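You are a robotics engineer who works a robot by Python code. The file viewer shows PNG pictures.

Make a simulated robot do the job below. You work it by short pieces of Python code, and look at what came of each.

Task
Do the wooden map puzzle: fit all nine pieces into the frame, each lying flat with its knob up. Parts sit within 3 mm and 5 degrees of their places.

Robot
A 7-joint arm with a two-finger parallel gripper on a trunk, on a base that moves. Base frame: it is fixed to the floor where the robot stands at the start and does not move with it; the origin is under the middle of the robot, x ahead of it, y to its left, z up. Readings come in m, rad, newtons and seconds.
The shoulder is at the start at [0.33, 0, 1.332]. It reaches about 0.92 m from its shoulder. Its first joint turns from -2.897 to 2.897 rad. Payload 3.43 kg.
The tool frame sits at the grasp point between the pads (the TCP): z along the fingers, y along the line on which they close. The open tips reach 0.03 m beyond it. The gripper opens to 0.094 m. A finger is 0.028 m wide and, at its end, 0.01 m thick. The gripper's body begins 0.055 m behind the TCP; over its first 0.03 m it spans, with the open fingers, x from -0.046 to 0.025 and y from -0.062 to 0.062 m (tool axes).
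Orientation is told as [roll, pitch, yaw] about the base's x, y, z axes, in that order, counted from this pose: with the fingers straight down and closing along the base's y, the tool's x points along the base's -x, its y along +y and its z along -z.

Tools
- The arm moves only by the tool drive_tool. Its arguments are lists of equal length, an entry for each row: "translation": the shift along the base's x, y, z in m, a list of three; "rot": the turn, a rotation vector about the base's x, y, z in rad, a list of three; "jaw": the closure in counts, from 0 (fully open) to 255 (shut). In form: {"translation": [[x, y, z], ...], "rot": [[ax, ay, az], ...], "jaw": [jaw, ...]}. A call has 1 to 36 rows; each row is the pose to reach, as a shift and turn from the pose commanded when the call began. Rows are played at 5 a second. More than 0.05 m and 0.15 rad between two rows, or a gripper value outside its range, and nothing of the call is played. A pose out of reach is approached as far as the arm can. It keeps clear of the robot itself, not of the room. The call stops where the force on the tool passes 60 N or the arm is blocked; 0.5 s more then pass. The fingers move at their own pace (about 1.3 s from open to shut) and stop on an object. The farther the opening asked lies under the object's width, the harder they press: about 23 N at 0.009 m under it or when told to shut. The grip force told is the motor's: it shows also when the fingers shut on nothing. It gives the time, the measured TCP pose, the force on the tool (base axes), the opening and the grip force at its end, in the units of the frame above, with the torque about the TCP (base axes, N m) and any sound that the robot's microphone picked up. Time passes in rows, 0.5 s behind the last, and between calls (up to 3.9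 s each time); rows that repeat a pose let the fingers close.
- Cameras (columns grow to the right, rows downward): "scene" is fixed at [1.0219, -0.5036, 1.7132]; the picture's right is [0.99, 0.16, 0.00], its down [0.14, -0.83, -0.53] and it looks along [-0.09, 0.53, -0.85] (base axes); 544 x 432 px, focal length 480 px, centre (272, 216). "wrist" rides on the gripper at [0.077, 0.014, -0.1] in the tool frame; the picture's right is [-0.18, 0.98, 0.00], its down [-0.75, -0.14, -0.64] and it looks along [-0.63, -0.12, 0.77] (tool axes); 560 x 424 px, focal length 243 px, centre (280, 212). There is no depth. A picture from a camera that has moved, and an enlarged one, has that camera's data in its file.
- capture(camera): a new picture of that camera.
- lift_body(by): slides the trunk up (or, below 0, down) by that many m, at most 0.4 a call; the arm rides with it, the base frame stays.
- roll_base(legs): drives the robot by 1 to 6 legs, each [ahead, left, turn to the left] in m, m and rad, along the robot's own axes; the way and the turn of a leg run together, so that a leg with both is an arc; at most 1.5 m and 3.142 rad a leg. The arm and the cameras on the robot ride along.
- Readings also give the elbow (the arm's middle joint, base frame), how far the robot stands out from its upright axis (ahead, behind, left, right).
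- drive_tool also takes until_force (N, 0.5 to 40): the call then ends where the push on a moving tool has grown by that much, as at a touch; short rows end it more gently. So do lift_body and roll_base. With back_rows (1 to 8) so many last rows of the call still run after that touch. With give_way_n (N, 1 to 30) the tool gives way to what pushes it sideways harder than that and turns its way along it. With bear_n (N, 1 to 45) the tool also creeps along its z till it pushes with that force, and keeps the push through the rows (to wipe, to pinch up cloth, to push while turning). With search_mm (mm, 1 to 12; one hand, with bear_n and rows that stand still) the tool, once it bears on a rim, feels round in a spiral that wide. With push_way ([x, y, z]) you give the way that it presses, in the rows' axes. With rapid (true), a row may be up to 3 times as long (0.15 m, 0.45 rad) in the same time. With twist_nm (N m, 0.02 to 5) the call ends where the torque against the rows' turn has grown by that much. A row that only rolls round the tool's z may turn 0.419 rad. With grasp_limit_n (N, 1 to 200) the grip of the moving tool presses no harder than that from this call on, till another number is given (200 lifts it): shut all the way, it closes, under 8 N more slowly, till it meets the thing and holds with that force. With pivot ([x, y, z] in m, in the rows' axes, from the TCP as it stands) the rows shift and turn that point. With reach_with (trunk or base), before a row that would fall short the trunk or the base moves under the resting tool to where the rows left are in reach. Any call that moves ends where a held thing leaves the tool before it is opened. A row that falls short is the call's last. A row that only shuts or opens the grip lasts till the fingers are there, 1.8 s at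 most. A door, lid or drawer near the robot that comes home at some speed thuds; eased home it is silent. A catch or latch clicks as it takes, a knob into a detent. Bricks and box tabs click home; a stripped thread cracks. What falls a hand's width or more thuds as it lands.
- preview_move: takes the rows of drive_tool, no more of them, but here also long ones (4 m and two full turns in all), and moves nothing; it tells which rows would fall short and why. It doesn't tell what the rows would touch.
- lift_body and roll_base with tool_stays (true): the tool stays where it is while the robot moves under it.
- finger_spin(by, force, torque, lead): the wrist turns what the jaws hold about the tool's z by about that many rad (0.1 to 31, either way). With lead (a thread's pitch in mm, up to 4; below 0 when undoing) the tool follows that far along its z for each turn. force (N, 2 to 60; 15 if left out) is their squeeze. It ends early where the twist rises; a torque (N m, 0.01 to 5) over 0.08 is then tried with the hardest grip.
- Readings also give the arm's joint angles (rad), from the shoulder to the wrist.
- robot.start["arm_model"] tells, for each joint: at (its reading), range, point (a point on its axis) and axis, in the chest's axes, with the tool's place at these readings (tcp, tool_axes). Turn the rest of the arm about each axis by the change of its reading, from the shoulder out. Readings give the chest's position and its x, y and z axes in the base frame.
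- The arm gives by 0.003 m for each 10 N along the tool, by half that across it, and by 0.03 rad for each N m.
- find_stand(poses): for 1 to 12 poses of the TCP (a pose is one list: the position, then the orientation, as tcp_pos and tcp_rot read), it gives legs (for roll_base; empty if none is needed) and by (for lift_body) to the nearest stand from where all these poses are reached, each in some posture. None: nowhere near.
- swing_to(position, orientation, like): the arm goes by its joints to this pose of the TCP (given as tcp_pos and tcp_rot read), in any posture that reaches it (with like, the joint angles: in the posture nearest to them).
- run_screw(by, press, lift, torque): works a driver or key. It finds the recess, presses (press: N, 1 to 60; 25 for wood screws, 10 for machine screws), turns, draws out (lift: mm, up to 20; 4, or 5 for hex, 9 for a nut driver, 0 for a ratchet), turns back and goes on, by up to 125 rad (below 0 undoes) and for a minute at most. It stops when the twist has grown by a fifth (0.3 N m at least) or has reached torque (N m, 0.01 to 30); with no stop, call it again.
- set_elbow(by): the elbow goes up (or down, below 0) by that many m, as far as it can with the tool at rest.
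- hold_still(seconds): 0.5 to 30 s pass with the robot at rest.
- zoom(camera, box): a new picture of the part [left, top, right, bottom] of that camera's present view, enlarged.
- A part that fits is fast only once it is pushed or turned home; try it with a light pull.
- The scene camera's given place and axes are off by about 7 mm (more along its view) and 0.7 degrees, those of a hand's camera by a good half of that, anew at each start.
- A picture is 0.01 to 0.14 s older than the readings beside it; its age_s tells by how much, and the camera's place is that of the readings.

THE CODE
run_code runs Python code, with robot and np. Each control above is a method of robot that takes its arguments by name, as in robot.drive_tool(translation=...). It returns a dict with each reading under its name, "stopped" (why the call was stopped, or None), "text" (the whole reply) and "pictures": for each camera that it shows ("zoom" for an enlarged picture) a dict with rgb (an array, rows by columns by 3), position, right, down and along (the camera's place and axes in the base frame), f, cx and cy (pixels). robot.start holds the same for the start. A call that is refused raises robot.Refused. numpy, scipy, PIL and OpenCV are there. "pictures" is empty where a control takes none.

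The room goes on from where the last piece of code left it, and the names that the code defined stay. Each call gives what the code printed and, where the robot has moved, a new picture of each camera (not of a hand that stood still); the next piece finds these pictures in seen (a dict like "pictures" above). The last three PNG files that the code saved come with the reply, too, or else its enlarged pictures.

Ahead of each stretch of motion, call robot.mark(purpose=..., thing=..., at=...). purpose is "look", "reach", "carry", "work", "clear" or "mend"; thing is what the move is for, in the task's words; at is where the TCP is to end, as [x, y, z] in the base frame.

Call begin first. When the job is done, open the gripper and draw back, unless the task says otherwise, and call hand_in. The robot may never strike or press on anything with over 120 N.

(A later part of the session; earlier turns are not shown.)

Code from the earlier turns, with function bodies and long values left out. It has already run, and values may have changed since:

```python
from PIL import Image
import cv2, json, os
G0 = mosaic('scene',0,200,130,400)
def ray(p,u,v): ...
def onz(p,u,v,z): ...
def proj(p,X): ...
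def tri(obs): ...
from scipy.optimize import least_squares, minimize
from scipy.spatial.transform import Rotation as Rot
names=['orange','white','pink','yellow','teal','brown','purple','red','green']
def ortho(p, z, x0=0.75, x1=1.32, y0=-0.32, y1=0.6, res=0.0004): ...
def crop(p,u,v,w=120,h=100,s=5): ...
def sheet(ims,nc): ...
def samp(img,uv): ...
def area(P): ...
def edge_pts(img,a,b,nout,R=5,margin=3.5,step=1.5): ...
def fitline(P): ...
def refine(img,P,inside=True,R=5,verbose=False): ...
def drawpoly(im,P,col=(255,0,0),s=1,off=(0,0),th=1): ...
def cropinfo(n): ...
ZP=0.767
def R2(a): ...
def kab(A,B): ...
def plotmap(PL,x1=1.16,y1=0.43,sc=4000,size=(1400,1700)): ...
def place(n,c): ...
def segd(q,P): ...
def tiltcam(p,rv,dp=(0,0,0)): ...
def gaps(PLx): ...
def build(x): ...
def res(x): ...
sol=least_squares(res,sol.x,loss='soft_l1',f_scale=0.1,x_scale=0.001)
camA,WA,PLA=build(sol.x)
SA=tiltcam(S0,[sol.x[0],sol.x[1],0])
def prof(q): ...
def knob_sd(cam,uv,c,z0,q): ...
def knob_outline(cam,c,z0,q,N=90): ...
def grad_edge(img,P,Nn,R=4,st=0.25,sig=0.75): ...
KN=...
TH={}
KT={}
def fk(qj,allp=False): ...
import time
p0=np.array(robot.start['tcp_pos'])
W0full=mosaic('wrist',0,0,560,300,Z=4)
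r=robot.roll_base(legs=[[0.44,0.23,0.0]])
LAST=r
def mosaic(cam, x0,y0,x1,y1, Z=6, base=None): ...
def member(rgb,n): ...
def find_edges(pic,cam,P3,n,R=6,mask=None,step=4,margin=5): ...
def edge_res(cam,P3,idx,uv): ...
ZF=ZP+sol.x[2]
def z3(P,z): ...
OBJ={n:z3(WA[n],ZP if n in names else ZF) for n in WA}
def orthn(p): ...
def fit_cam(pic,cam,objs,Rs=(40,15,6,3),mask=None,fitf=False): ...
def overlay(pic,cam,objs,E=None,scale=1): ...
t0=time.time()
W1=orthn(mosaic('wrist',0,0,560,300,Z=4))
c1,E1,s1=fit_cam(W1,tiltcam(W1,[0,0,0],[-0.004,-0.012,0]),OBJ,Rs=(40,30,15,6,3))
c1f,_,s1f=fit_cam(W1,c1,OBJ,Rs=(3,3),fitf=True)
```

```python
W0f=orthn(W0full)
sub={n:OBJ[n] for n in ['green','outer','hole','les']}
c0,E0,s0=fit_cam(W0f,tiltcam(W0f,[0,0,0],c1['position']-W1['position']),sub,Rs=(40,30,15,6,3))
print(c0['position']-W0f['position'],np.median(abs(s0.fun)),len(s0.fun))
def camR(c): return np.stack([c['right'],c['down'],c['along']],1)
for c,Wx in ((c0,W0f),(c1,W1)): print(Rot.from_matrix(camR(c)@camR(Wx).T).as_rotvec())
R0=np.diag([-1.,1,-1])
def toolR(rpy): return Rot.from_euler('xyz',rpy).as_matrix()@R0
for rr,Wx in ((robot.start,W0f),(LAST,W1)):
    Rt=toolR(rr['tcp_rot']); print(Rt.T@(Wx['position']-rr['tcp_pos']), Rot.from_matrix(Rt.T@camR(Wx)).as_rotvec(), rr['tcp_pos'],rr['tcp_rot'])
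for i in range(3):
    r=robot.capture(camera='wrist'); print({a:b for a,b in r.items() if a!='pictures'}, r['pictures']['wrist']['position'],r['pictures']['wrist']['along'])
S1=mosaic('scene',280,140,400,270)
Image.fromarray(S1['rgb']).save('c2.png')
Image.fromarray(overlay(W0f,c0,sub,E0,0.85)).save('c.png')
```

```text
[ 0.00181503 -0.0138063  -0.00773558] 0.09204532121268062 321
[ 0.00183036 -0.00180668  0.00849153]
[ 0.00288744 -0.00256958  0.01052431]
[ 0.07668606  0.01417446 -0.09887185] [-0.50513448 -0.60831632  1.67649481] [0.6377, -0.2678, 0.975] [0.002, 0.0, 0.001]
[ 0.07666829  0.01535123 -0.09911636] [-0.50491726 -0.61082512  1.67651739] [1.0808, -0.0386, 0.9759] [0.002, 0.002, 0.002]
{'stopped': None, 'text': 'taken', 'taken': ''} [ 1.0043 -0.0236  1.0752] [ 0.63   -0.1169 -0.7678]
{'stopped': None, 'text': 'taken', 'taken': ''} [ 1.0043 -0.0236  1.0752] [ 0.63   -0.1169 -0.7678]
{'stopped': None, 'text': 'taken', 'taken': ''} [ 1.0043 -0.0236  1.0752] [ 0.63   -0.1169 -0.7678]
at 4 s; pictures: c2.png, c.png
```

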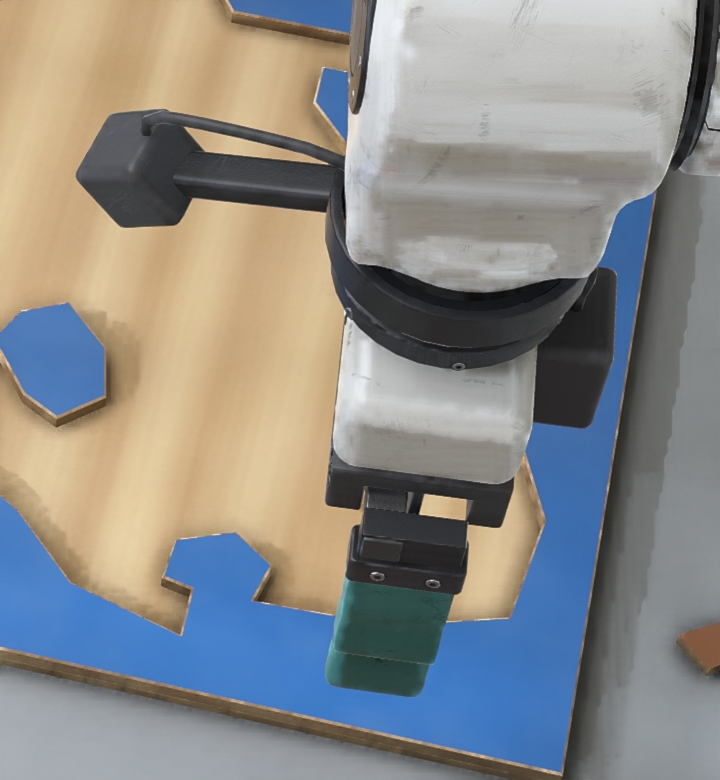

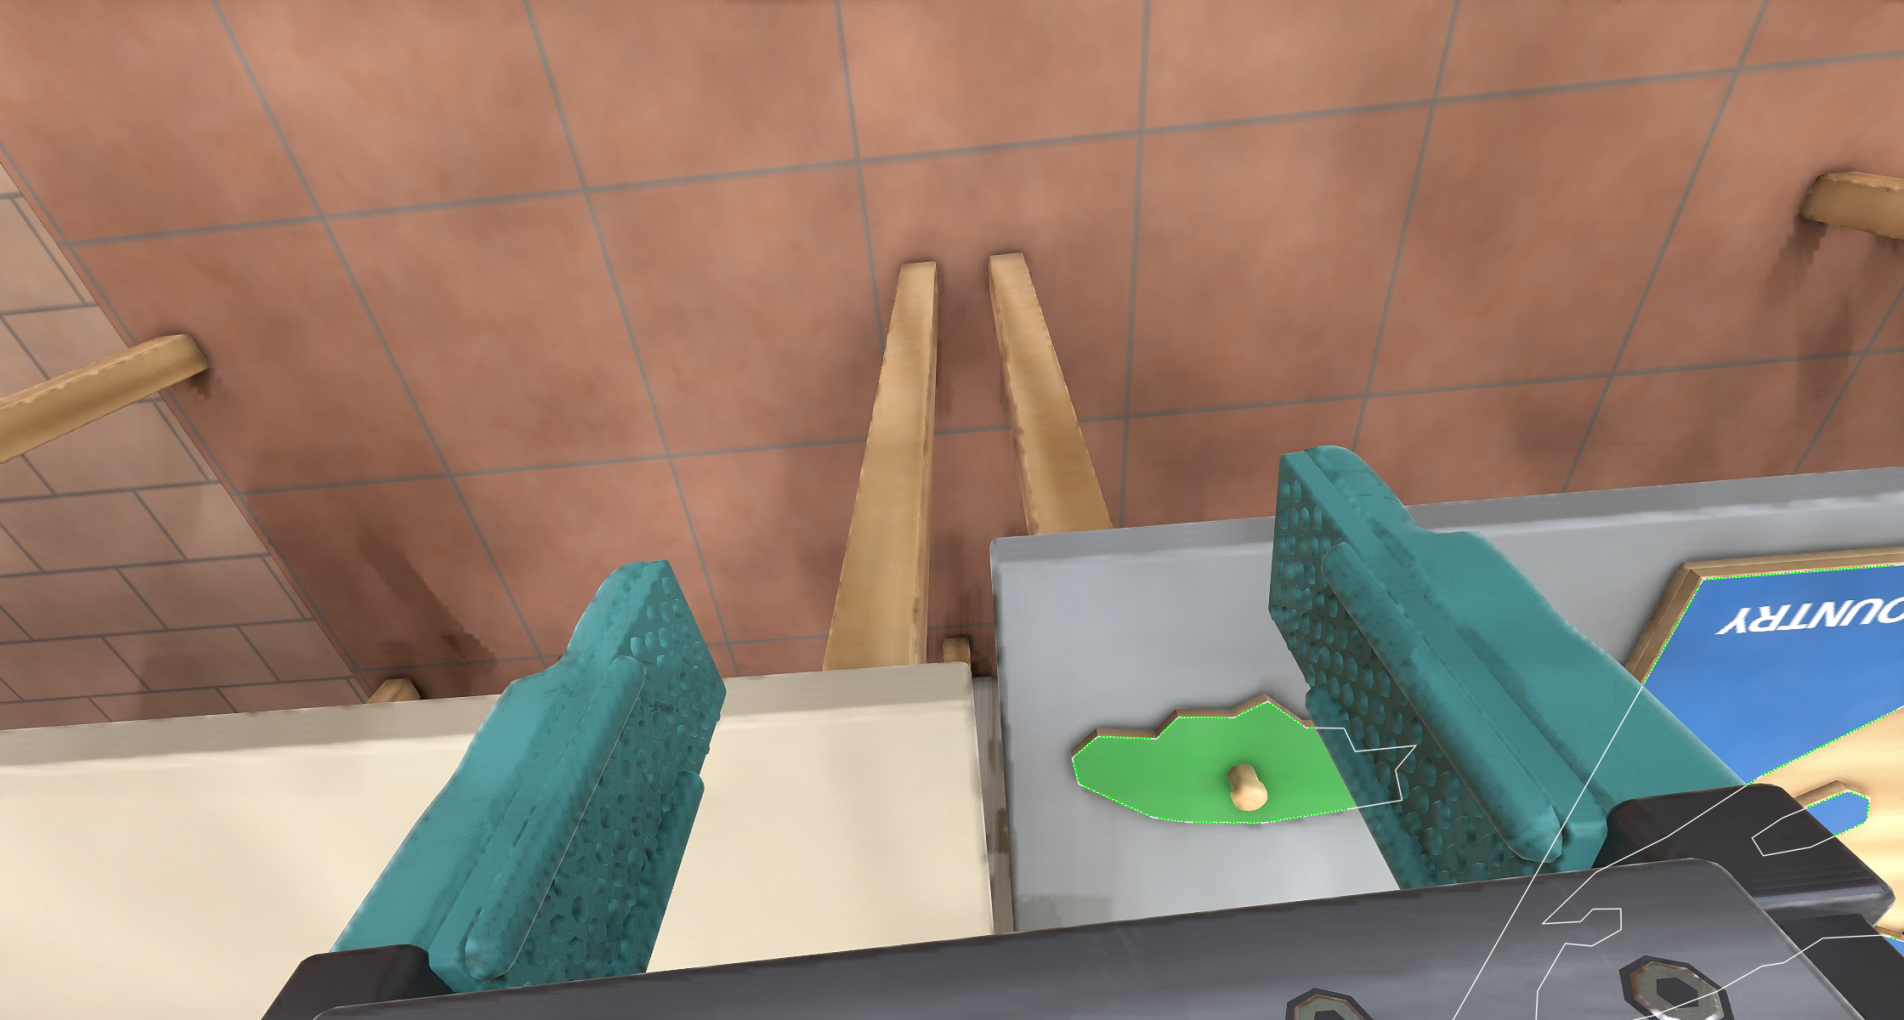

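```python
Wz=W1
ims=[crop(W1,u/0.85,v/0.85,200,240,4) for u,v in [(670,630),(1310,530)]]
Image.fromarray(sheet(ims,2)).save('c.png')
VIEWS=[]  # (tcp_pos, tcp_R, told cam pos, told cam R, fitted cam pos, fitted cam R)
def addview(rd,pic,c): VIEWS.append((np.array(rd['tcp_pos']),toolR(rd['tcp_rot']),pic['position'],camR(pic),c['position'],camR(c)))
addview(robot.start,W0f,c0); addview(LAST,W1,c1)
MP0=np.array([0.077,0.014,-0.1]); MR0=Rot.from_rotvec([-0.505,-0.6096,1.6765]).as_matrix()
CA=np.array([1.05,0.2,0.77])
def A2B(X,x=None):
    x=CAL if x is None else x
    return (np.asarray(X)-CA)@Rot.from_rotvec([x[11],x[12],x[1]]).as_matrix().T*(1+x[0])+CA+x[2:5]
def B2A(X,x=None):
    x=CAL if x is None else x
    return (np.asarray(X)-CA-x[2:5])@Rot.from_rotvec([x[11],x[12],x[1]]).as_matrix()/(1+x[0])+CA
def mount(x=None):
    x=CAL if x is None else x
    return MP0+x[5:8],Rot.from_rotvec(x[8:11]).as_matrix()@MR0
def toolcam(pic,x=None):
    mp,mr=mount(x); c=dict(pic); c['position']=mp; c['right'],c['down'],c['along']=mr.T; return c
tipsT=np.array([[0.013,-0.047,0.03],[-0.013,-0.047,0.03],[0.013,0.047,0.03],[-0.013,0.047,0.03]])
tipsU=np.array([(667,561),(725,690),(1281,456),(1269,608)])/0.85
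R1=dict(LAST)
def rcal(x):
    mp,mr=mount(x); RA=Rot.from_rotvec([x[11],x[12],x[1]]).as_matrix(); out=[]
    nomp=np.mean([v[1].T@(v[2]-v[0]) for v in VIEWS]+[MP0],0); nomR=Rot.from_matrix([v[1].T@v[3] for v in VIEWS]).mean().as_matrix()
    for tp,tR,cp,cR,fp,fR in VIEWS:
        Rt=RA@fR@mr.T; pt=A2B(fp,x)-Rt@mp
        out+=[(pt-tp)/0.0006,Rot.from_matrix(Rt@tR.T).as_rotvec()/0.0017,(pt+Rt@nomp-cp)/0.0006,Rot.from_matrix(Rt@nomR@cR.T).as_rotvec()/0.0017]
    tp=tipsT*[1+x[13],1,1]+[0,0,x[14]]
    out+=[(proj(toolcam(W1,x),tp)-tipsU).ravel()/3, x[5:8]/0.004,x[8:11]/0.007,[x[0]/0.01,x[11]/0.001,x[12]/0.001,x[13]/0.1,x[14]/0.001]]
    return np.concatenate(out)
CAL=np.zeros(15)
def calib(show=True):
    global CAL
    s=least_squares(rcal,CAL,x_scale=0.001); CAL=s.x
    if show: print('cal',(CAL*1000).round(1),'\n sd',(np.sqrt(np.diag(np.linalg.inv(s.jac.T@s.jac)))*1000).round(1),'rms',np.sqrt(np.mean(s.fun**2)).round(2))
    return s
s=calib()
S1A=dict(camA); S1A.update({a:S1[a] for a in('rgb','f','cx','cy')})
X=np.array(R1['tcp_pos'])+np.array([[0.013,-0.057,0.03],[-0.013,-0.057,0.03]])@toolR(R1['tcp_rot']).T
print(proj(S1A,B2A(X)))
G0A=dict(camA); G0A.update({a:G0[a] for a in('rgb','f','cx','cy')})
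X=p0+np.array([[0.013,-0.057,0.03],[-0.013,-0.057,0.03],[-0.013,-0.047,0.03],[-0.013,0.047,0.03],[-0.013,0.057,0.03]])@toolR(robot.start['tcp_rot']).T
print(proj(G0A,B2A(X)))
print(A2B(np.r_[KN['red'],ZP]))
```

```text
cal [-5.2 -6.1  6.8  2.8 -1.7 -8.3 -5.4 13.  -2.8 -3.1 -3.5  0.4 -0.9  8.8
 -0.8] 
 sd [ 1.2  1.2  0.7  0.6  1.2  0.4  0.3  1.1  1.2  1.2  1.4  0.9  0.8 18.
  1. ] rms 0.77
[[325.04648083 683.00663064]
 [413.05589103 694.97311148]]
[[278.46192429 852.47530942]
 [370.58093917 867.21528748]
 [384.74132747 830.78769578]
 [509.16531448 510.70705245]
 [521.54376431 478.86349655]]
[ 1.05099415 -0.14407109  0.76513285]
at 4 s; pictures: c.png
```

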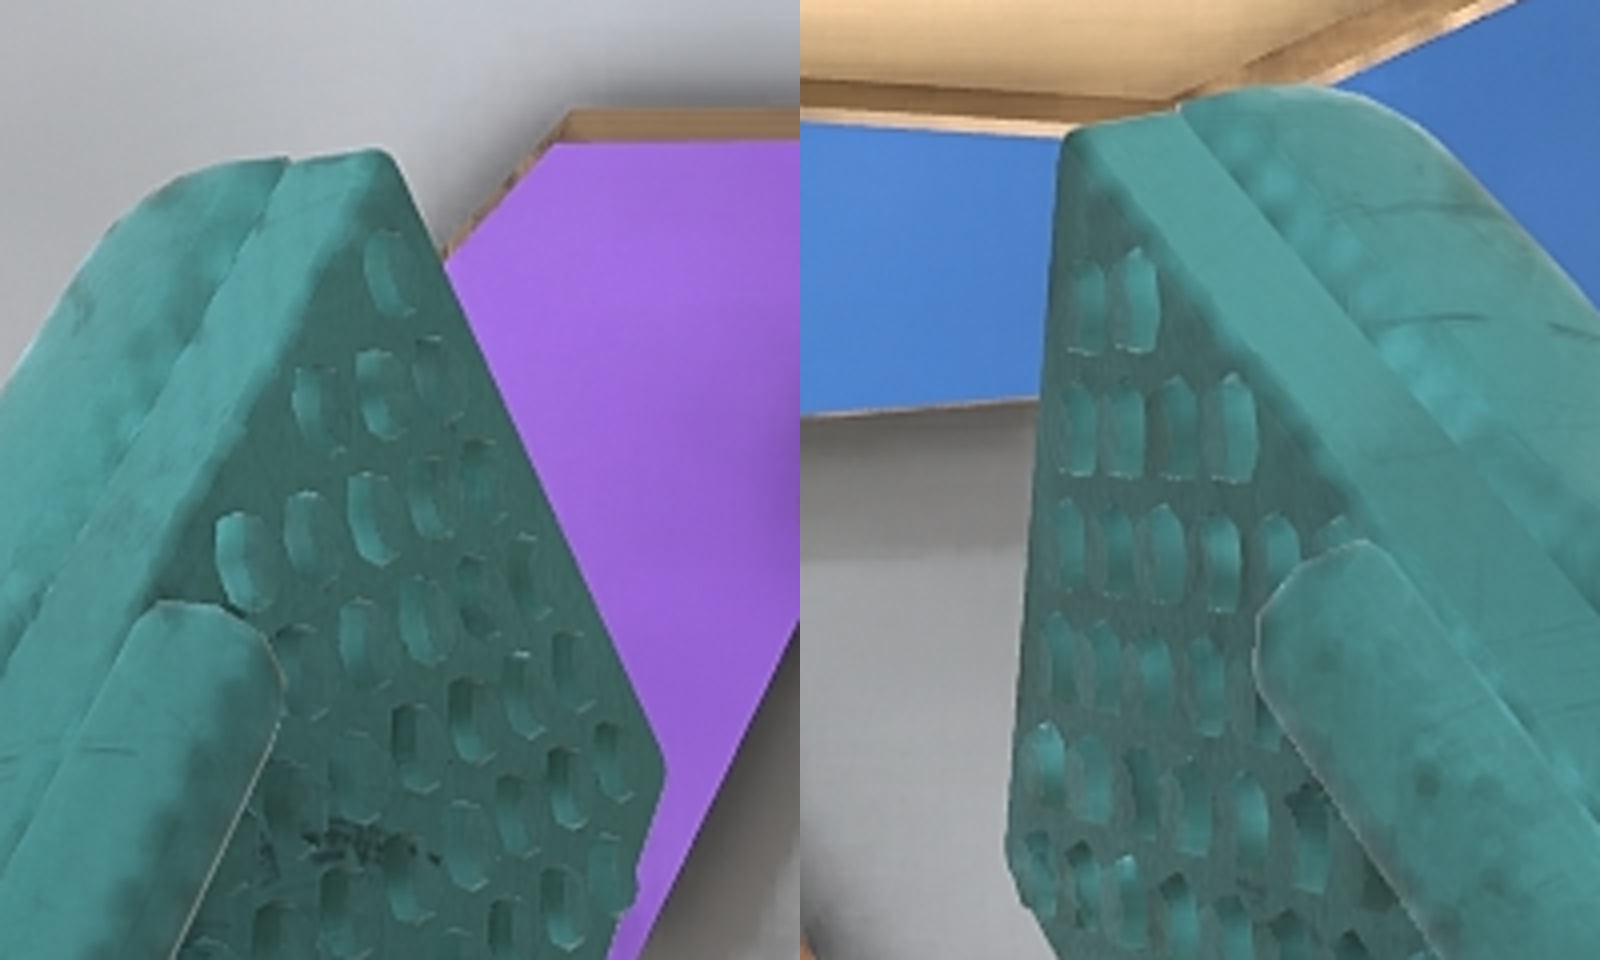

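```python
CMD=dict(p=np.array([1.0810,-0.0381,0.9756]),R=Rot.from_rotvec([0.001,0.0005,0.002]),jaw=0.0)
def jawof(w): return float(np.clip(255*(1-w/0.094),0,255))
def yawR(deg): return Rot.from_rotvec([0,0,np.radians(deg)])
def ease(N,a=0.3):
    t=np.linspace(0,1,400); v=np.minimum(1,np.minimum(t,1-t)/a); v=np.sin(v*np.pi/2)**2; s=np.cumsum(v); s=(s-s[0])/(s[-1]-s[0])
    return np.interp(np.arange(1,N+1)/N,t,s)
def sstep(u,a,b):
    x=np.clip((u-a)/(b-a),0,1); return x*x*(3-2*x)
def plan(p1,rv=(0,0,0),jaw=None,up=0.0,dn=0.0,vmax=0.042,wmax=0.135,nmin=3,jw=(0,0.8)):
    """rows from the commanded pose: rise by up, travel, sink by dn; blended into one arc"""
    d=np.array(p1)-CMD['p']; rv=np.array(rv,float); jaw=CMD['jaw'] if jaw is None else jaw
    nu=2 if up>0 else 0; nd=2 if dn>0 else 0
    for n in range(nmin,37-nu-nd):
        N=n+nu+nd; s=np.r_[np.zeros(nu),ease(n,min(0.5,max(0.2,4.5/n))),np.ones(nd)]; i=np.arange(1,N+1)
        tr=s[:,None]*(d+[0,0,dn-up]); tr[:,2]+=up*sstep(i,0,4.5)-dn*sstep(i,N-5,N); ro=s[:,None]*rv
        if np.linalg.norm(np.diff(np.vstack([[0,0,0],tr]),axis=0),axis=1).max()<=vmax and np.linalg.norm(np.diff(np.vstack([[0,0,0],ro]),axis=0),axis=1).max()<=wmax: break
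    jj=CMD['jaw']+(jaw-CMD['jaw'])*np.clip((i/N-jw[0])/(jw[1]-jw[0]),0,1)
    return dict(translation=tr.tolist(),rot=ro.tolist(),jaw=[int(round(a)) for a in jj])
LOG=[]
def brief(r): print('t',r['time_s'],'tcp',r['tcp_pos'],r['tcp_rot'],'F',r['contact_force'],'M',r['moment'],'w',r['width'],'g',r['grip_force'],'stop',r['stopped'],'\n  q',r['joint angles'],'elbow',r['elbow'],'trunk',r['trunk travel left (down, up)'],{a:b for a,b in r.items() if a not in robot.start})
def run(rows,**kw):
    global LAST
    r=robot.drive_tool(**rows,**kw); LAST=r
    if r['stopped']:
        print(r['text']); CMD['p']=np.array(r['tcp_pos']); CMD['R']=Rot.from_euler('xyz',r['tcp_rot'])
    else:
        CMD['p']=CMD['p']+rows['translation'][-1]; CMD['R']=Rot.from_rotvec(rows['rot'][-1])*CMD['R']
    CMD['jaw']=rows['jaw'][-1]; LOG.append((CMD['p'].copy(),CMD['R'],{a:b for a,b in r.items() if a!='pictures'}))
    brief(r); print('  cmd',CMD['p'].round(4),CMD['R'].as_euler('xyz').round(4)); return r
def safe(rows):
    t=robot.preview_move(**rows)['text']
    assert 'every row is in reach' in t,t
    return rows
def cyaw(): return np.degrees(CMD['R'].as_euler('xyz')[2])
tgt=A2B(np.r_[KN['red'],ZP])+[-0.001,0,0.065]
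rows=safe(plan(tgt,[0,0,np.radians(20)],jaw=jawof(0.032),dn=0.02))
robot.mark(purpose='reach',thing='red puzzle piece',at=(tgt-[0,0,0.031]).tolist())
r=run(rows)
```

```text
t 6.7 tcp [1.0493, -0.144, 0.8302] [0.001, 0.003, 0.354] F [0.5, -0.1, 0.1] M [-0.03, 0.01, 0.0] w 0.0327 g 0.0 stop None 
  q [0.03, 0.817, 1.503, 1.408, -0.82, -1.511, -1.789] elbow [1.0418, 0.1863, 1.0812] trunk [-0.527, 0.083] {"joints allow a turn about the tool's z of": [5.061, -1.571]}
  cmd [ 1.05   -0.1441  0.8301] [0.001  0.0005 0.3511]
at 7 s; pictures: scene, wrist
```

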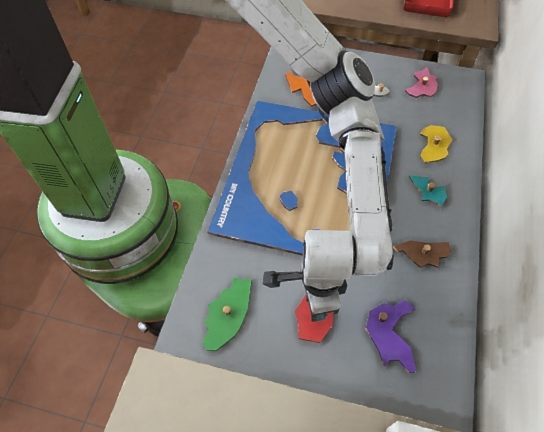

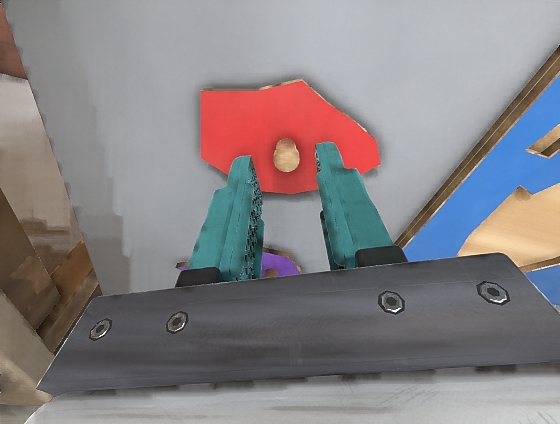

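```python
def RAB(): return Rot.from_rotvec([CAL[11],CAL[12],CAL[1]]).as_matrix()
def predcam(pic,rd):
    mp,mr=mount(); Rt=toolR(rd['tcp_rot']); c=dict(pic); c['position']=B2A(np.array(rd['tcp_pos'])+Rt@mp); c['right'],c['down'],c['along']=(RAB().T@Rt@mr).T; return c
def toolA(c):
    mp,mr=mount(); Rt=camR(c)@mr.T; return c['position']-Rt@mp/(1+CAL[0]),Rt
def scn(pic):
    c=dict(camA); c.update({a:pic[a] for a in('rgb','f','cx','cy')}); return c
def wmask(pic,w):
    c=toolcam(pic); m=np.zeros(pic['rgb'].shape[:2],np.uint8)
    for sg in (-1,1):
        X=np.array([[x,sg*(w/2+y),z] for x in(-0.015,0.015) for y,z in((-0.001,0.031),(0.011,0.031),(0.017,0.012),(0.02,-0.03),(-0.003,-0.03))])
        cv2.fillConvexPoly(m,cv2.convexHull(proj(c,X).astype(np.int32)),1)
    Z=pic['Z'];o=np.array(pic['org'])
    cv2.fillPoly(m,[((np.array([(100,293),(170,280),(175,266),(402,244),(410,257),(505,250),(560,305),(560,424),(20,424)])-o)*Z).astype(np.int32)],1)
    return cv2.dilate(m,np.ones((13,13),np.uint8))>0
W2=orthn(mosaic('wrist',0,0,560,290,Z=4))
c2,E2,s2=fit_cam(W2,predcam(W2,LAST),OBJ,Rs=(30,15,6,3),mask=wmask(W2,LAST['width']))
print(c2['position']-predcam(W2,LAST)['position'],np.median(abs(s2.fun)),len(s2.fun))
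addview(LAST,W2,c2); calib()
pt,Rt=toolA(c2); print('knob in tool',Rt.T@(np.r_[KN['red'],ZP]-pt),Rot.from_matrix(Rt@R0).as_euler('xyz'))
im=overlay(W2,c2,OBJ,E2)
for X in np.array([[x,sg*LAST['width']/2,0.0292] for x in(-0.013,0.013) for sg in(-1,1)]): cv2.circle(im,tuple(proj(toolcam(W2),X).astype(int)),3,(255,255,0),-1)
Image.fromarray(im[:,500:]).save('c.png')
S2=scn(mosaic('scene',270,280,360,352)); im=cv2.resize(S2['rgb'],None,fx=2,fy=2,interpolation=cv2.INTER_CUBIC)
for X in np.array([[x,-LAST['width']/2-0.01,0.03] for x in(-0.013,0.013)]): cv2.circle(im,tuple((2*proj(S2,pt+Rt@X)).astype(int)),3,(255,255,0),-1)
Image.fromarray(im).save('c2.png')
```

```text
[-0.00020934 -0.00119171 -0.00044577] 0.2291125772813652 816
cal [-5.3 -5.6  6.6  3.2 -1.4 -8.2 -5.6 12.9 -3.9 -2.8 -4.   0.9 -0.7 10.1
 -0.8] 
 sd [ 1.   1.1  0.6  0.5  1.2  0.4  0.3  1.1  1.1  1.   1.2  0.9  0.8 17.9
  1. ] rms 0.79
knob in tool [-2.31928074e-03  5.50402003e-05  6.48328395e-02] [0.00154599 0.00400595 0.35979782]
at 7 s; pictures: c.png, c2.png
```

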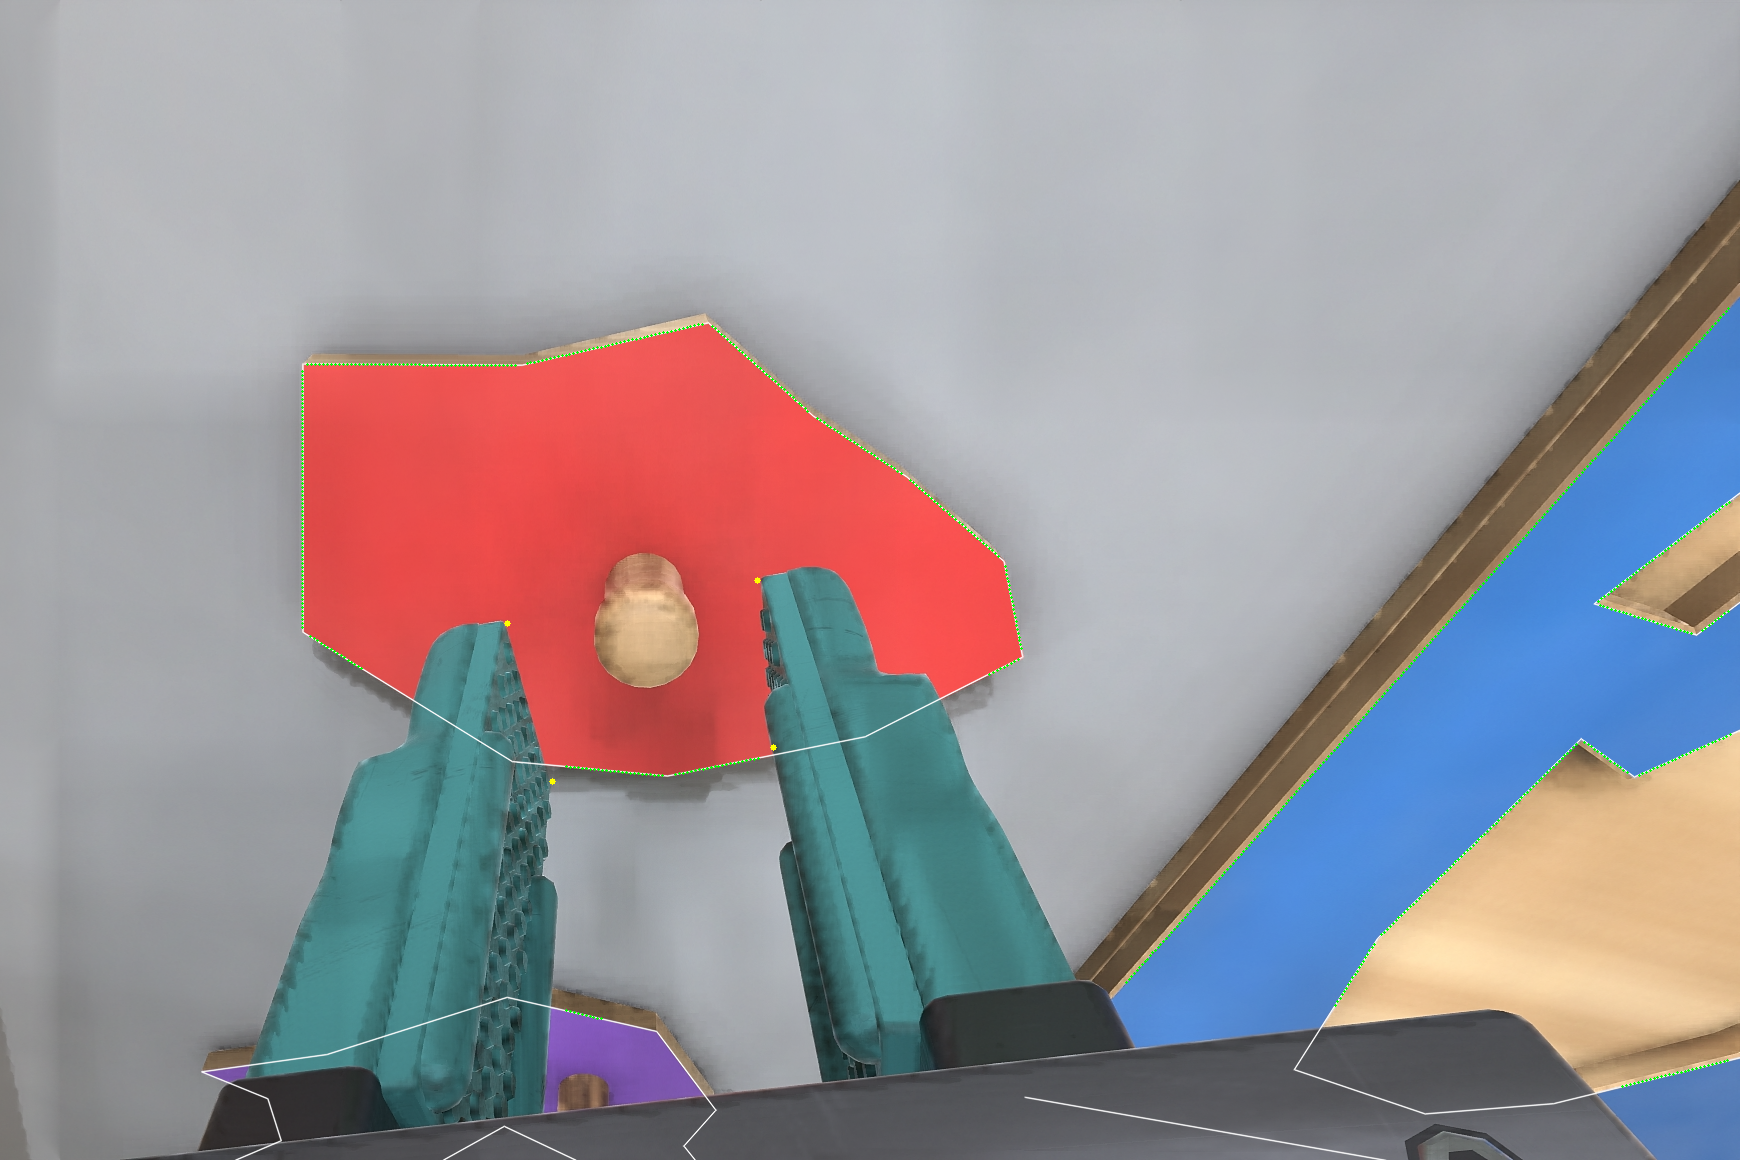

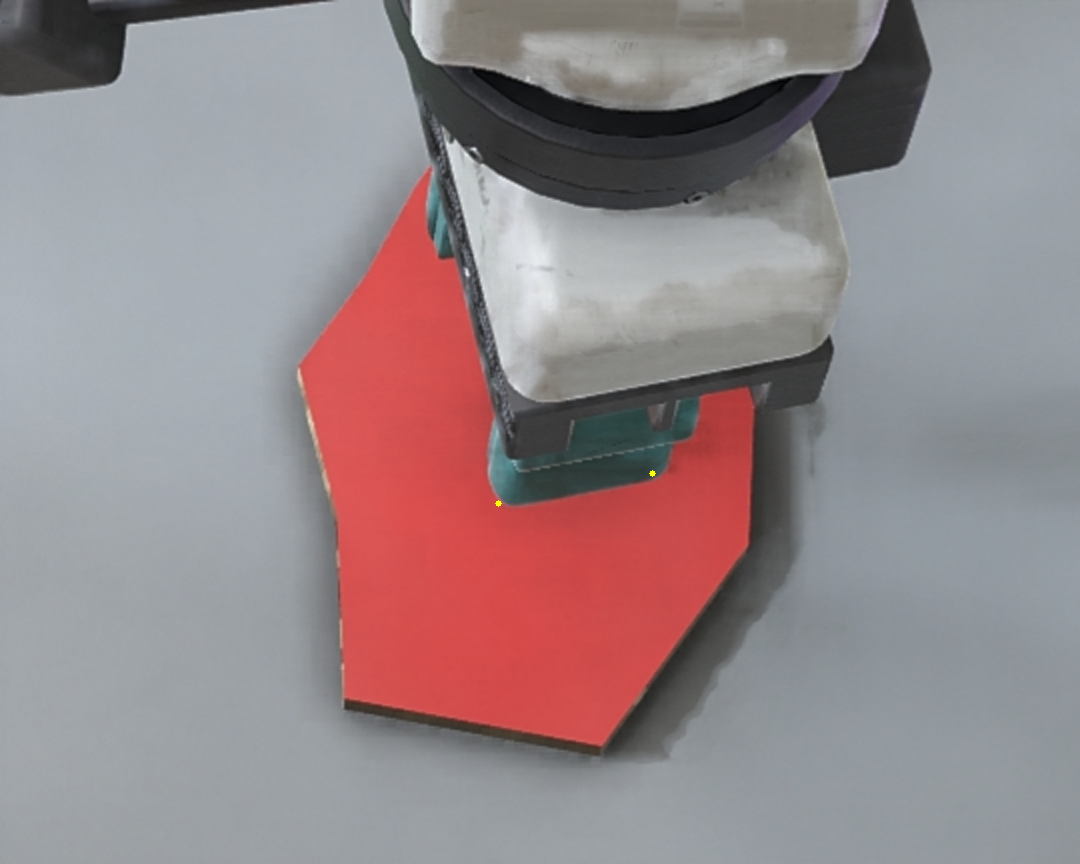

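```python
def addjaw(rows,jaw,n=1):
    for _ in range(n):
        rows['translation'].append(rows['translation'][-1]); rows['rot'].append(rows['rot'][-1]); rows['jaw'].append(int(round(jaw)))
    return rows
d=(np.r_[KN['red'],ZP+0.034]-pt); d[:2]*=0.8
rows=addjaw(plan(CMD['p']+d,nmin=4),255)
r=run(rows)
def fit_piece(pics,P0,n,Rs=(30,12,5,3),planar=False,c0=None,tiltprior=None):
    """pics: list of (pic,cam,mask); P0: 3D polygon guess -> fitted polygon"""
    P=P0.copy()
    for R_ in Rs:
        E=[find_edges(pic,cam,P,n,R_,mask) for pic,cam,mask in pics]; c=P.mean(0)
        def mk(x):
            if planar: x=np.array([0,0,x[0],x[1],x[2],0])
            return (P-c)@Rot.from_rotvec(x[:3]).as_matrix().T+c+x[3:]
        f=lambda x: np.concatenate([edge_res(cam,mk(x),*e) for (pic,cam,mask),e in zip(pics,E)]+[x*3])
        s=least_squares(f,np.zeros(3 if planar else 6),loss='cauchy',f_scale=max(0.5,R_/6),x_scale=0.001); P=mk(s.x)
    return P,E,s
def rigid(A,B):
    Rr,_=Rot.align_vectors(B-B.mean(0),A-A.mean(0)); return Rr,B.mean(0)-Rr.apply(A.mean(0))
ORIG={n:OBJ[n].copy() for n in names}
def knob_of(n,P):
    Rr,t=rigid(ORIG[n],P); return Rr.apply(np.r_[KN[n],ZP])+t
def look(n=None,guess=None,show=True,Z=4,addv=True):
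    W=orthn(mosaic('wrist',0,0,560,290,Z=Z)); m=wmask(W,LAST['width']); c=predcam(W,LAST)
    ob={a:b for a,b in OBJ.items() if a!=n}
    c,E,s=fit_cam(W,c,ob,Rs=(24,12,6,3),mask=m)
    sd=np.sqrt(np.diag(np.linalg.inv(s.jac.T@s.jac)))
    print('cam fit n',len(s.fun),'med',np.median(abs(s.fun)).round(2),'sd',(sd*1000).round(2),'vs pred',((c['position']-predcam(W,LAST)['position'])*1000).round(1))
    out=dict(W=W,c=c,m=m,E=E); pt,Rt=toolA(c); out.update(pt=pt,Rt=Rt)
    if addv and sd[3:].max()<0.0003: addview(LAST,W,c)
    if n:
        P0=OBJ[n] if guess is None else guess@camR(c).T+c['position']
        P,Ep,sp=fit_piece([(W,c,m)],P0,n); E[n]=Ep[0]; ob[n]=P; out['P']=P; out['Pc']=(P-c['position'])@camR(c)
        print('piece fit n',len(sp.fun),'med',np.median(abs(sp.fun)).round(2),'sd',(np.sqrt(np.diag(np.linalg.inv(sp.jac.T@sp.jac)))*1000).round(2),'knob in tool',(Rt.T@(knob_of(n,P)-pt)*1000).round(2))
    print('tool(base, by vision)',A2B(pt).round(4),Rot.from_matrix(RAB()@Rt@R0).as_euler('xyz').round(4))
    if show: Image.fromarray(overlay(W,c,ob,E,0.6*4/Z)).save('c.png')
    return out
L=look('red')
Rr,t=rigid(ORIG['red'],L['P']); print(Rr.as_rotvec(),knob_of('red',L['P'])-np.r_[KN['red'],ZP])
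```

```text
t 8.5 tcp [1.0511, -0.1433, 0.8002] [0.003, 0.003, 0.354] F [-0.3, -0.1, 0.3] M [-0.01, -0.03, -0.01] w 0.0144 g 23.1 stop None 
  q [0.045, 0.782, 1.501, 1.328, -0.791, -1.45, -1.747] elbow [1.0312, 0.1836, 1.0711] trunk [-0.527, 0.083] {"joints allow a turn about the tool's z of": [4.887, -1.571]}
  cmd [ 1.0515 -0.1434  0.7993] [0.001  0.0005 0.3511]
code22:29: RuntimeWarning: invalid value encountered in sqrt
  sd=np.sqrt(np.diag(np.linalg.inv(s.jac.T@s.jac)))
cam fit n 217 med 0.06 sd [      nan       nan       nan       nan       nan 352994.33] vs pred [ 1.  -0.1 -1.3]
piece fit n 413 med 0.11 sd [0.77 1.21 0.48 0.01 0.02 0.03] knob in tool [ 0.08 -0.11 33.77]
tool(base, by vision) [ 1.0526 -0.1439  0.7991] [ 2.000e-04 -5.000e-04  3.495e-01]
[-0.00026629 -0.00430066 -0.00156595] [ 0.00160647 -0.00025209  0.00024481]
at 9 s; pictures: scene, wrist, c.png
```

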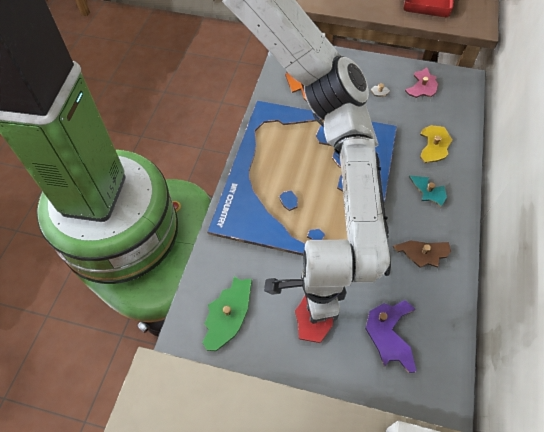

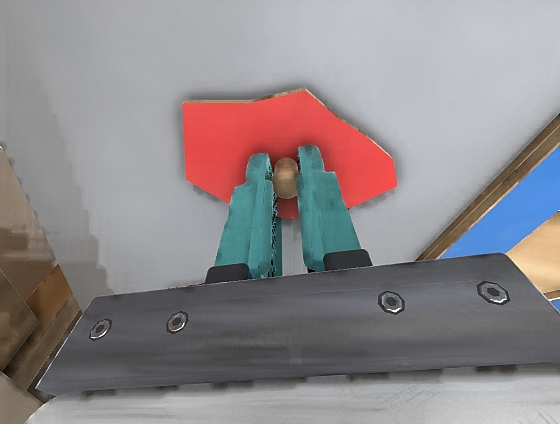

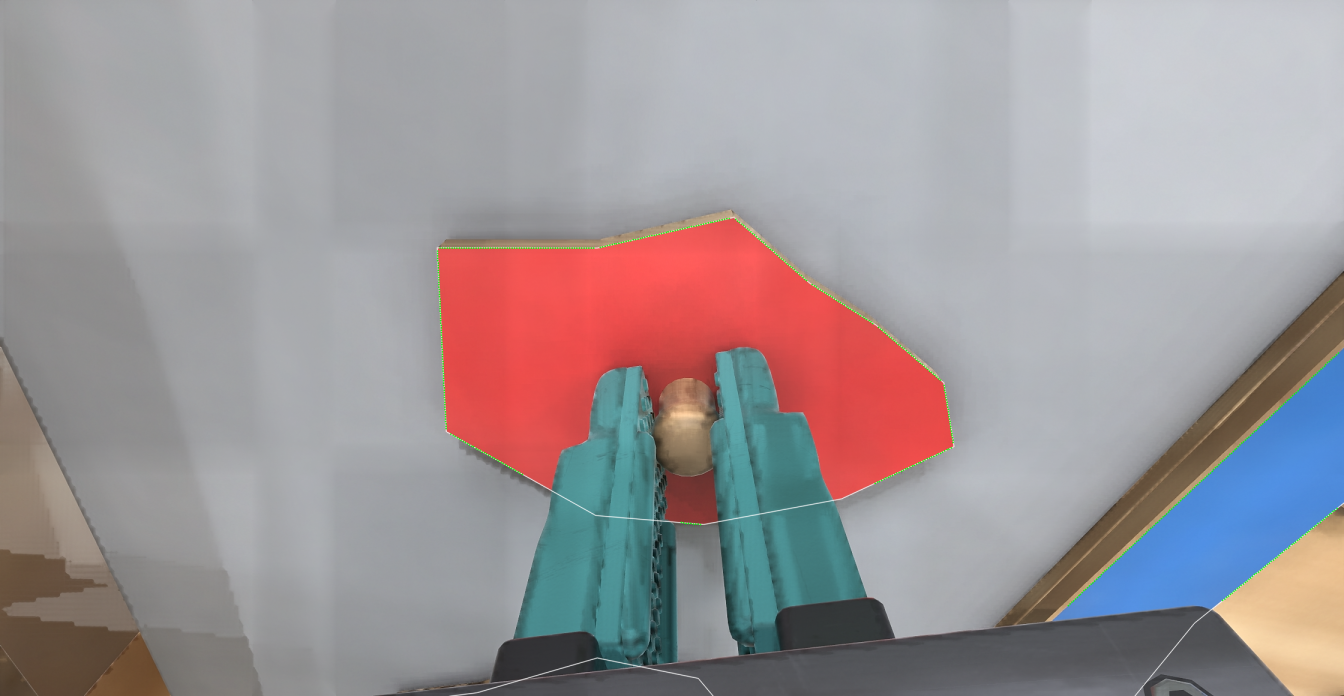

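```python
def fit_cam(pic,cam,objs,Rs=(40,15,6,3),mask=None):
    cam0=cam; x=np.zeros(6)
    for R_ in Rs:
        E={n:find_edges(pic,cam,P,n,R_,mask) for n,P in objs.items()}
        mk=lambda x: tiltcam(cam0,x[:3],x[3:6])
        f=lambda x: np.concatenate([edge_res(mk(x),objs[n],*E[n]) for n in objs]+[x[:3]/0.01,x[3:]/0.004]*9)
        s=least_squares(f,x,loss='cauchy',f_scale=max(0.5,R_/6),x_scale=0.001); x=s.x; cam=mk(x)
    return cam,E,s
TARGET={n:z3(PLA[n],ZF) for n in names}
def carry(n,L,up=0.045,hov=0.010):
    # from the piece's pose in the hand and the commanded tool pose to the hover over its place
    mp,mr=mount(); Pt=(L['Pc']*(1+CAL[0]))@mr.T+mp; Rt=CMD['R'].as_matrix()@R0
    Pb=Pt@Rt.T; Tb=A2B(TARGET[n]+[0,0,hov]); th,t,_=kab(Pb[:,:2],Tb[:,:2]); th=TH[n]+(th-TH[n]+np.pi)%(2*np.pi)-np.pi
    p1=np.r_[t,Tb[:,2].mean()-Pb[:,2].mean()]
    dz=p1[2]-CMD['p'][2]
    rows=safe(plan(p1,[0,0,th],up=up,dn=up-dz))
    robot.mark(purpose='carry',thing=n+' puzzle piece',at=(p1-[0,0,hov]).tolist())
    return run(rows)
def err(n,L):
    Rr,t=rigid(L['P'],TARGET[n]); kn=knob_of(n,L['P']); d=Rr.apply(kn)+t-kn
    print('to go: knob mm',(d*1000).round(2),'turn mrad',(Rr.as_rotvec()*1000).round(1)); return d,Rr.as_rotvec()
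r=carry('red',L,up=0.035)
L=look('red',L['Pc']); d,rv=err('red',L)
```

```text
t 11.9 tcp [1.1097, 0.0868, 0.8144] [-0.001, 0.004, 0.6] F [0.2, 0.6, -0.2] M [-0.03, 0.03, -0.02] w 0.0144 g 23.5 stop None 
  q [-0.757, 0.853, 1.838, 1.709, -0.824, -1.464, -1.693] elbow [0.9947, 0.3908, 1.0782] trunk [-0.527, 0.083] {"joints allow a turn about the tool's z of": [5.061, -3.316]}
  cmd [1.1103 0.0856 0.8154] [1.000e-03 5.000e-04 6.023e-01]
cam fit n 868 med 0.34 sd [0.25 0.45 0.17 0.06 0.06 0.06] vs pred [ 1.1 -2.1  0.4]
piece fit n 413 med 0.13 sd [0.92 1.21 0.51 0.02 0.02 0.04] knob in tool [ 0.06 -0.11 33.73]
tool(base, by vision) [1.1106 0.0853 0.8149] [0.0025 0.0027 0.6034]
to go: knob mm [-0.19  0.34 -9.56] turn mrad [-1.  -0.4 -1. ]
at 12 s; pictures: scene, wrist, c.png
```

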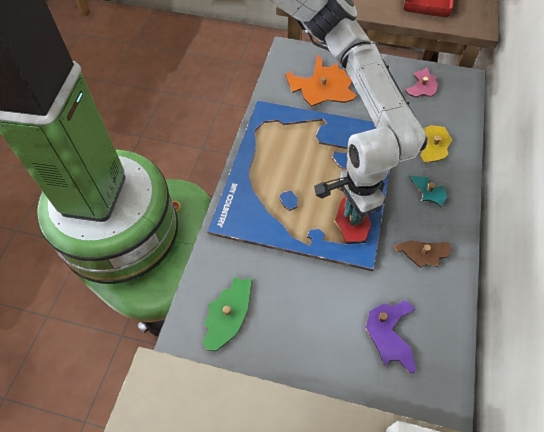

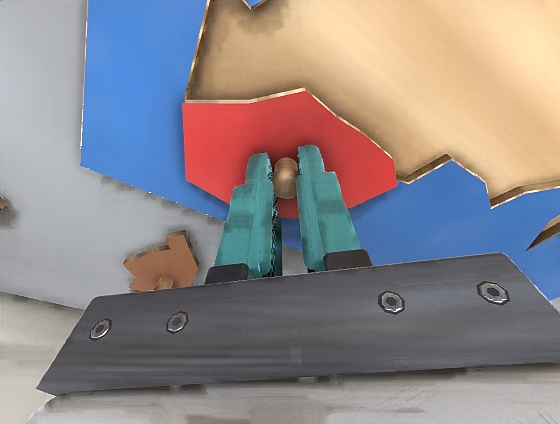

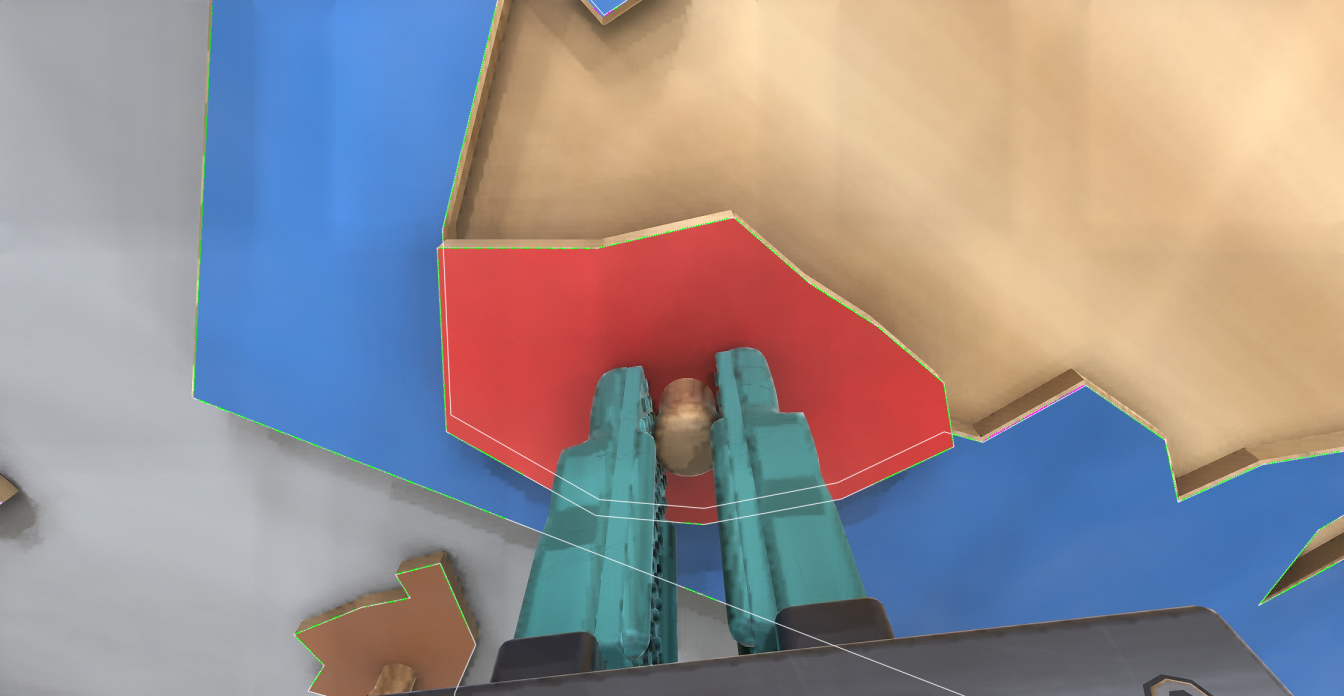

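```python
def lower(d,rv,extra=0.0005,uf=5):
    d=RAB()@d*(1+CAL[0]); f=np.array([0.15,0.35,0.65,0.9,1.0]); g=np.array([0.8,1,1,1,1])
    tr=np.c_[g*d[0],g*d[1],f*(d[2]-extra)]; ro=g[:,None]*rv
    return run(dict(translation=tr.tolist(),rot=ro.tolist(),jaw=[255]*5),until_force=uf)
r=lower(d,rv*[0,0,1])
L=look('red',L['Pc']); d,rv=err('red',L)
```

```text
t 13.2 tcp [1.109, 0.0857, 0.806] [-0.001, 0.004, 0.6] F [0.0, 0.6, 1.1] M [0.02, 0.0, 0.03] w 0.0145 g 23.1 stop None 
  q [-0.757, 0.841, 1.847, 1.688, -0.813, -1.447, -1.684] elbow [0.9916, 0.3886, 1.0761] trunk [-0.527, 0.083] {"joints allow a turn about the tool's z of": [5.061, -3.316]}
  cmd [1.1101 0.086  0.8054] [1.000e-03 5.000e-04 6.013e-01]
cam fit n 988 med 0.25 sd [0.25 0.45 0.14 0.06 0.05 0.05] vs pred [ 1.2 -1.3  0. ]
piece fit n 404 med 0.14 sd [0.89 1.23 0.51 0.02 0.02 0.04] knob in tool [-1.100e+00 -3.000e-02  3.469e+01]
tool(base, by vision) [1.1101 0.085  0.8061] [0.0027 0.0019 0.6038]
to go: knob mm [-0.61 -0.15  0.24] turn mrad [-3.5 -0.6 10.9]
at 13 s; pictures: scene, wrist, c.png
```

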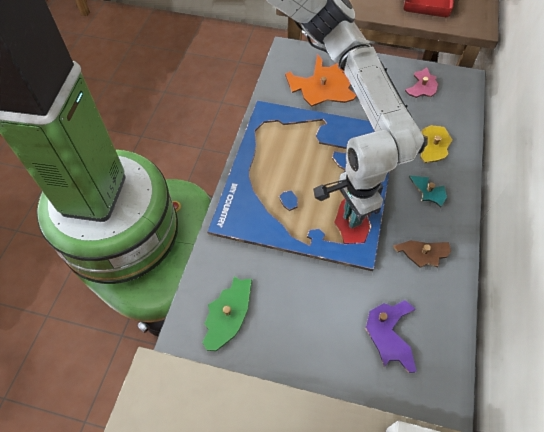

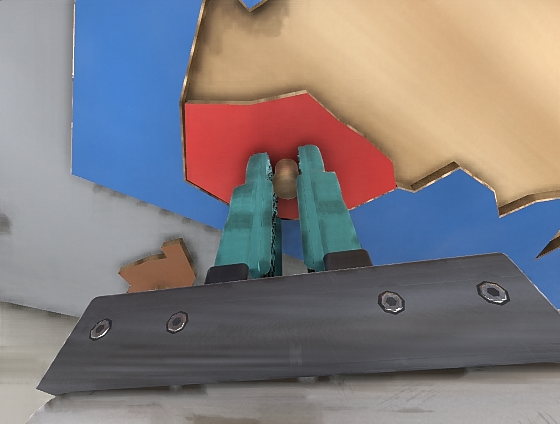

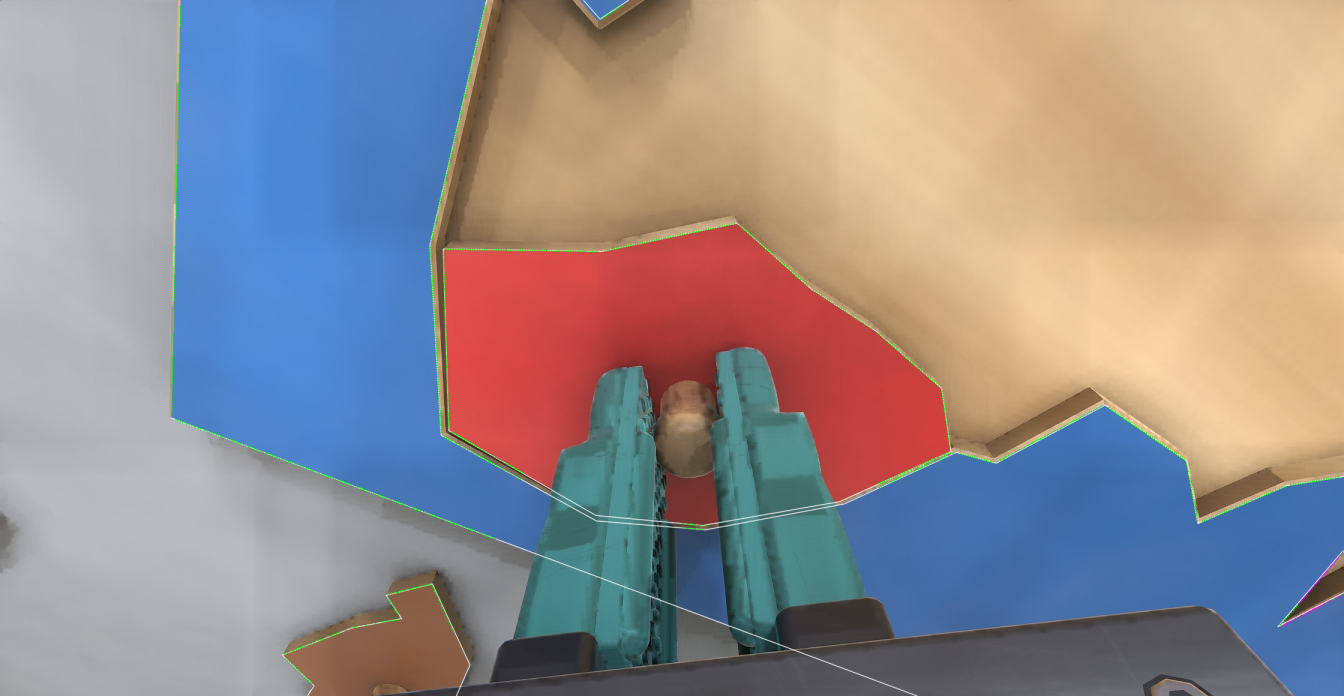

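```python
def slook(ns,guess=None,planar=True,save='c2.png',pad=12,sc=2):
    Ps={n:(guess or TARGET)[n] for n in ns}
    U=np.vstack([proj(SA,P) for P in Ps.values()]); a=np.floor(U.min(0)-pad); b=np.ceil(U.max(0)+pad)
    S=scn(mosaic('scene',a[0],a[1],b[0],b[1])); out={};E={}
    Pf,Ef,sf=fit_piece([(S,S,None)],OBJ['hole'],'hole',Rs=(5,3),planar=True); Rr,t=rigid(OBJ['hole'],Pf); c=np.mean([P.mean(0) for P in Ps.values()],0)
    print('scene: frame moved mm',((Rr.apply(c)+t-c)*1000).round(2),'mrad',(Rr.as_rotvec()[2]*1000).round(1),len(sf.fun))
    for n,P0 in Ps.items():
        P,Ep,sp=fit_piece([(S,S,None)],P0,n,Rs=(8,4,3),planar=planar); out[n]=P;E[n]=Ep[0]
        print('scene',n,'n',len(sp.fun),'med',np.median(abs(sp.fun)).round(2),end=' '); err(n,dict(P=P))
    if save: Image.fromarray(cv2.resize(S['rgb'],None,fx=sc,fy=sc,interpolation=cv2.INTER_CUBIC)).save(save)
    return out,S
o,S=slook(['red'])
L=look('red',L['Pc'],addv=False); d,rv=err('red',L)
Image.fromarray(L['W']['rgb'][250:1000,600:1750]).save('c.png')
```

```text
scene: frame moved mm [-0.34  0.47  0.  ] mrad 5.9 106
scene red n 132 med 0.09 to go: knob mm [-0.42 -0.31  0.  ] turn mrad [ 0.  -0.  12.2]
cam fit n 992 med 0.26 sd [0.25 0.46 0.14 0.07 0.05 0.05] vs pred [ 1.2 -1.3 -0. ]
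piece fit n 404 med 0.13 sd [0.89 1.23 0.51 0.02 0.02 0.04] knob in tool [-1.100e+00 -3.000e-02  3.469e+01]
tool(base, by vision) [1.1101 0.085  0.8061] [0.0027 0.0018 0.6038]
to go: knob mm [-0.61 -0.15  0.24] turn mrad [-3.5 -0.5 10.9]
at 13 s; pictures: c2.png, c.png
```

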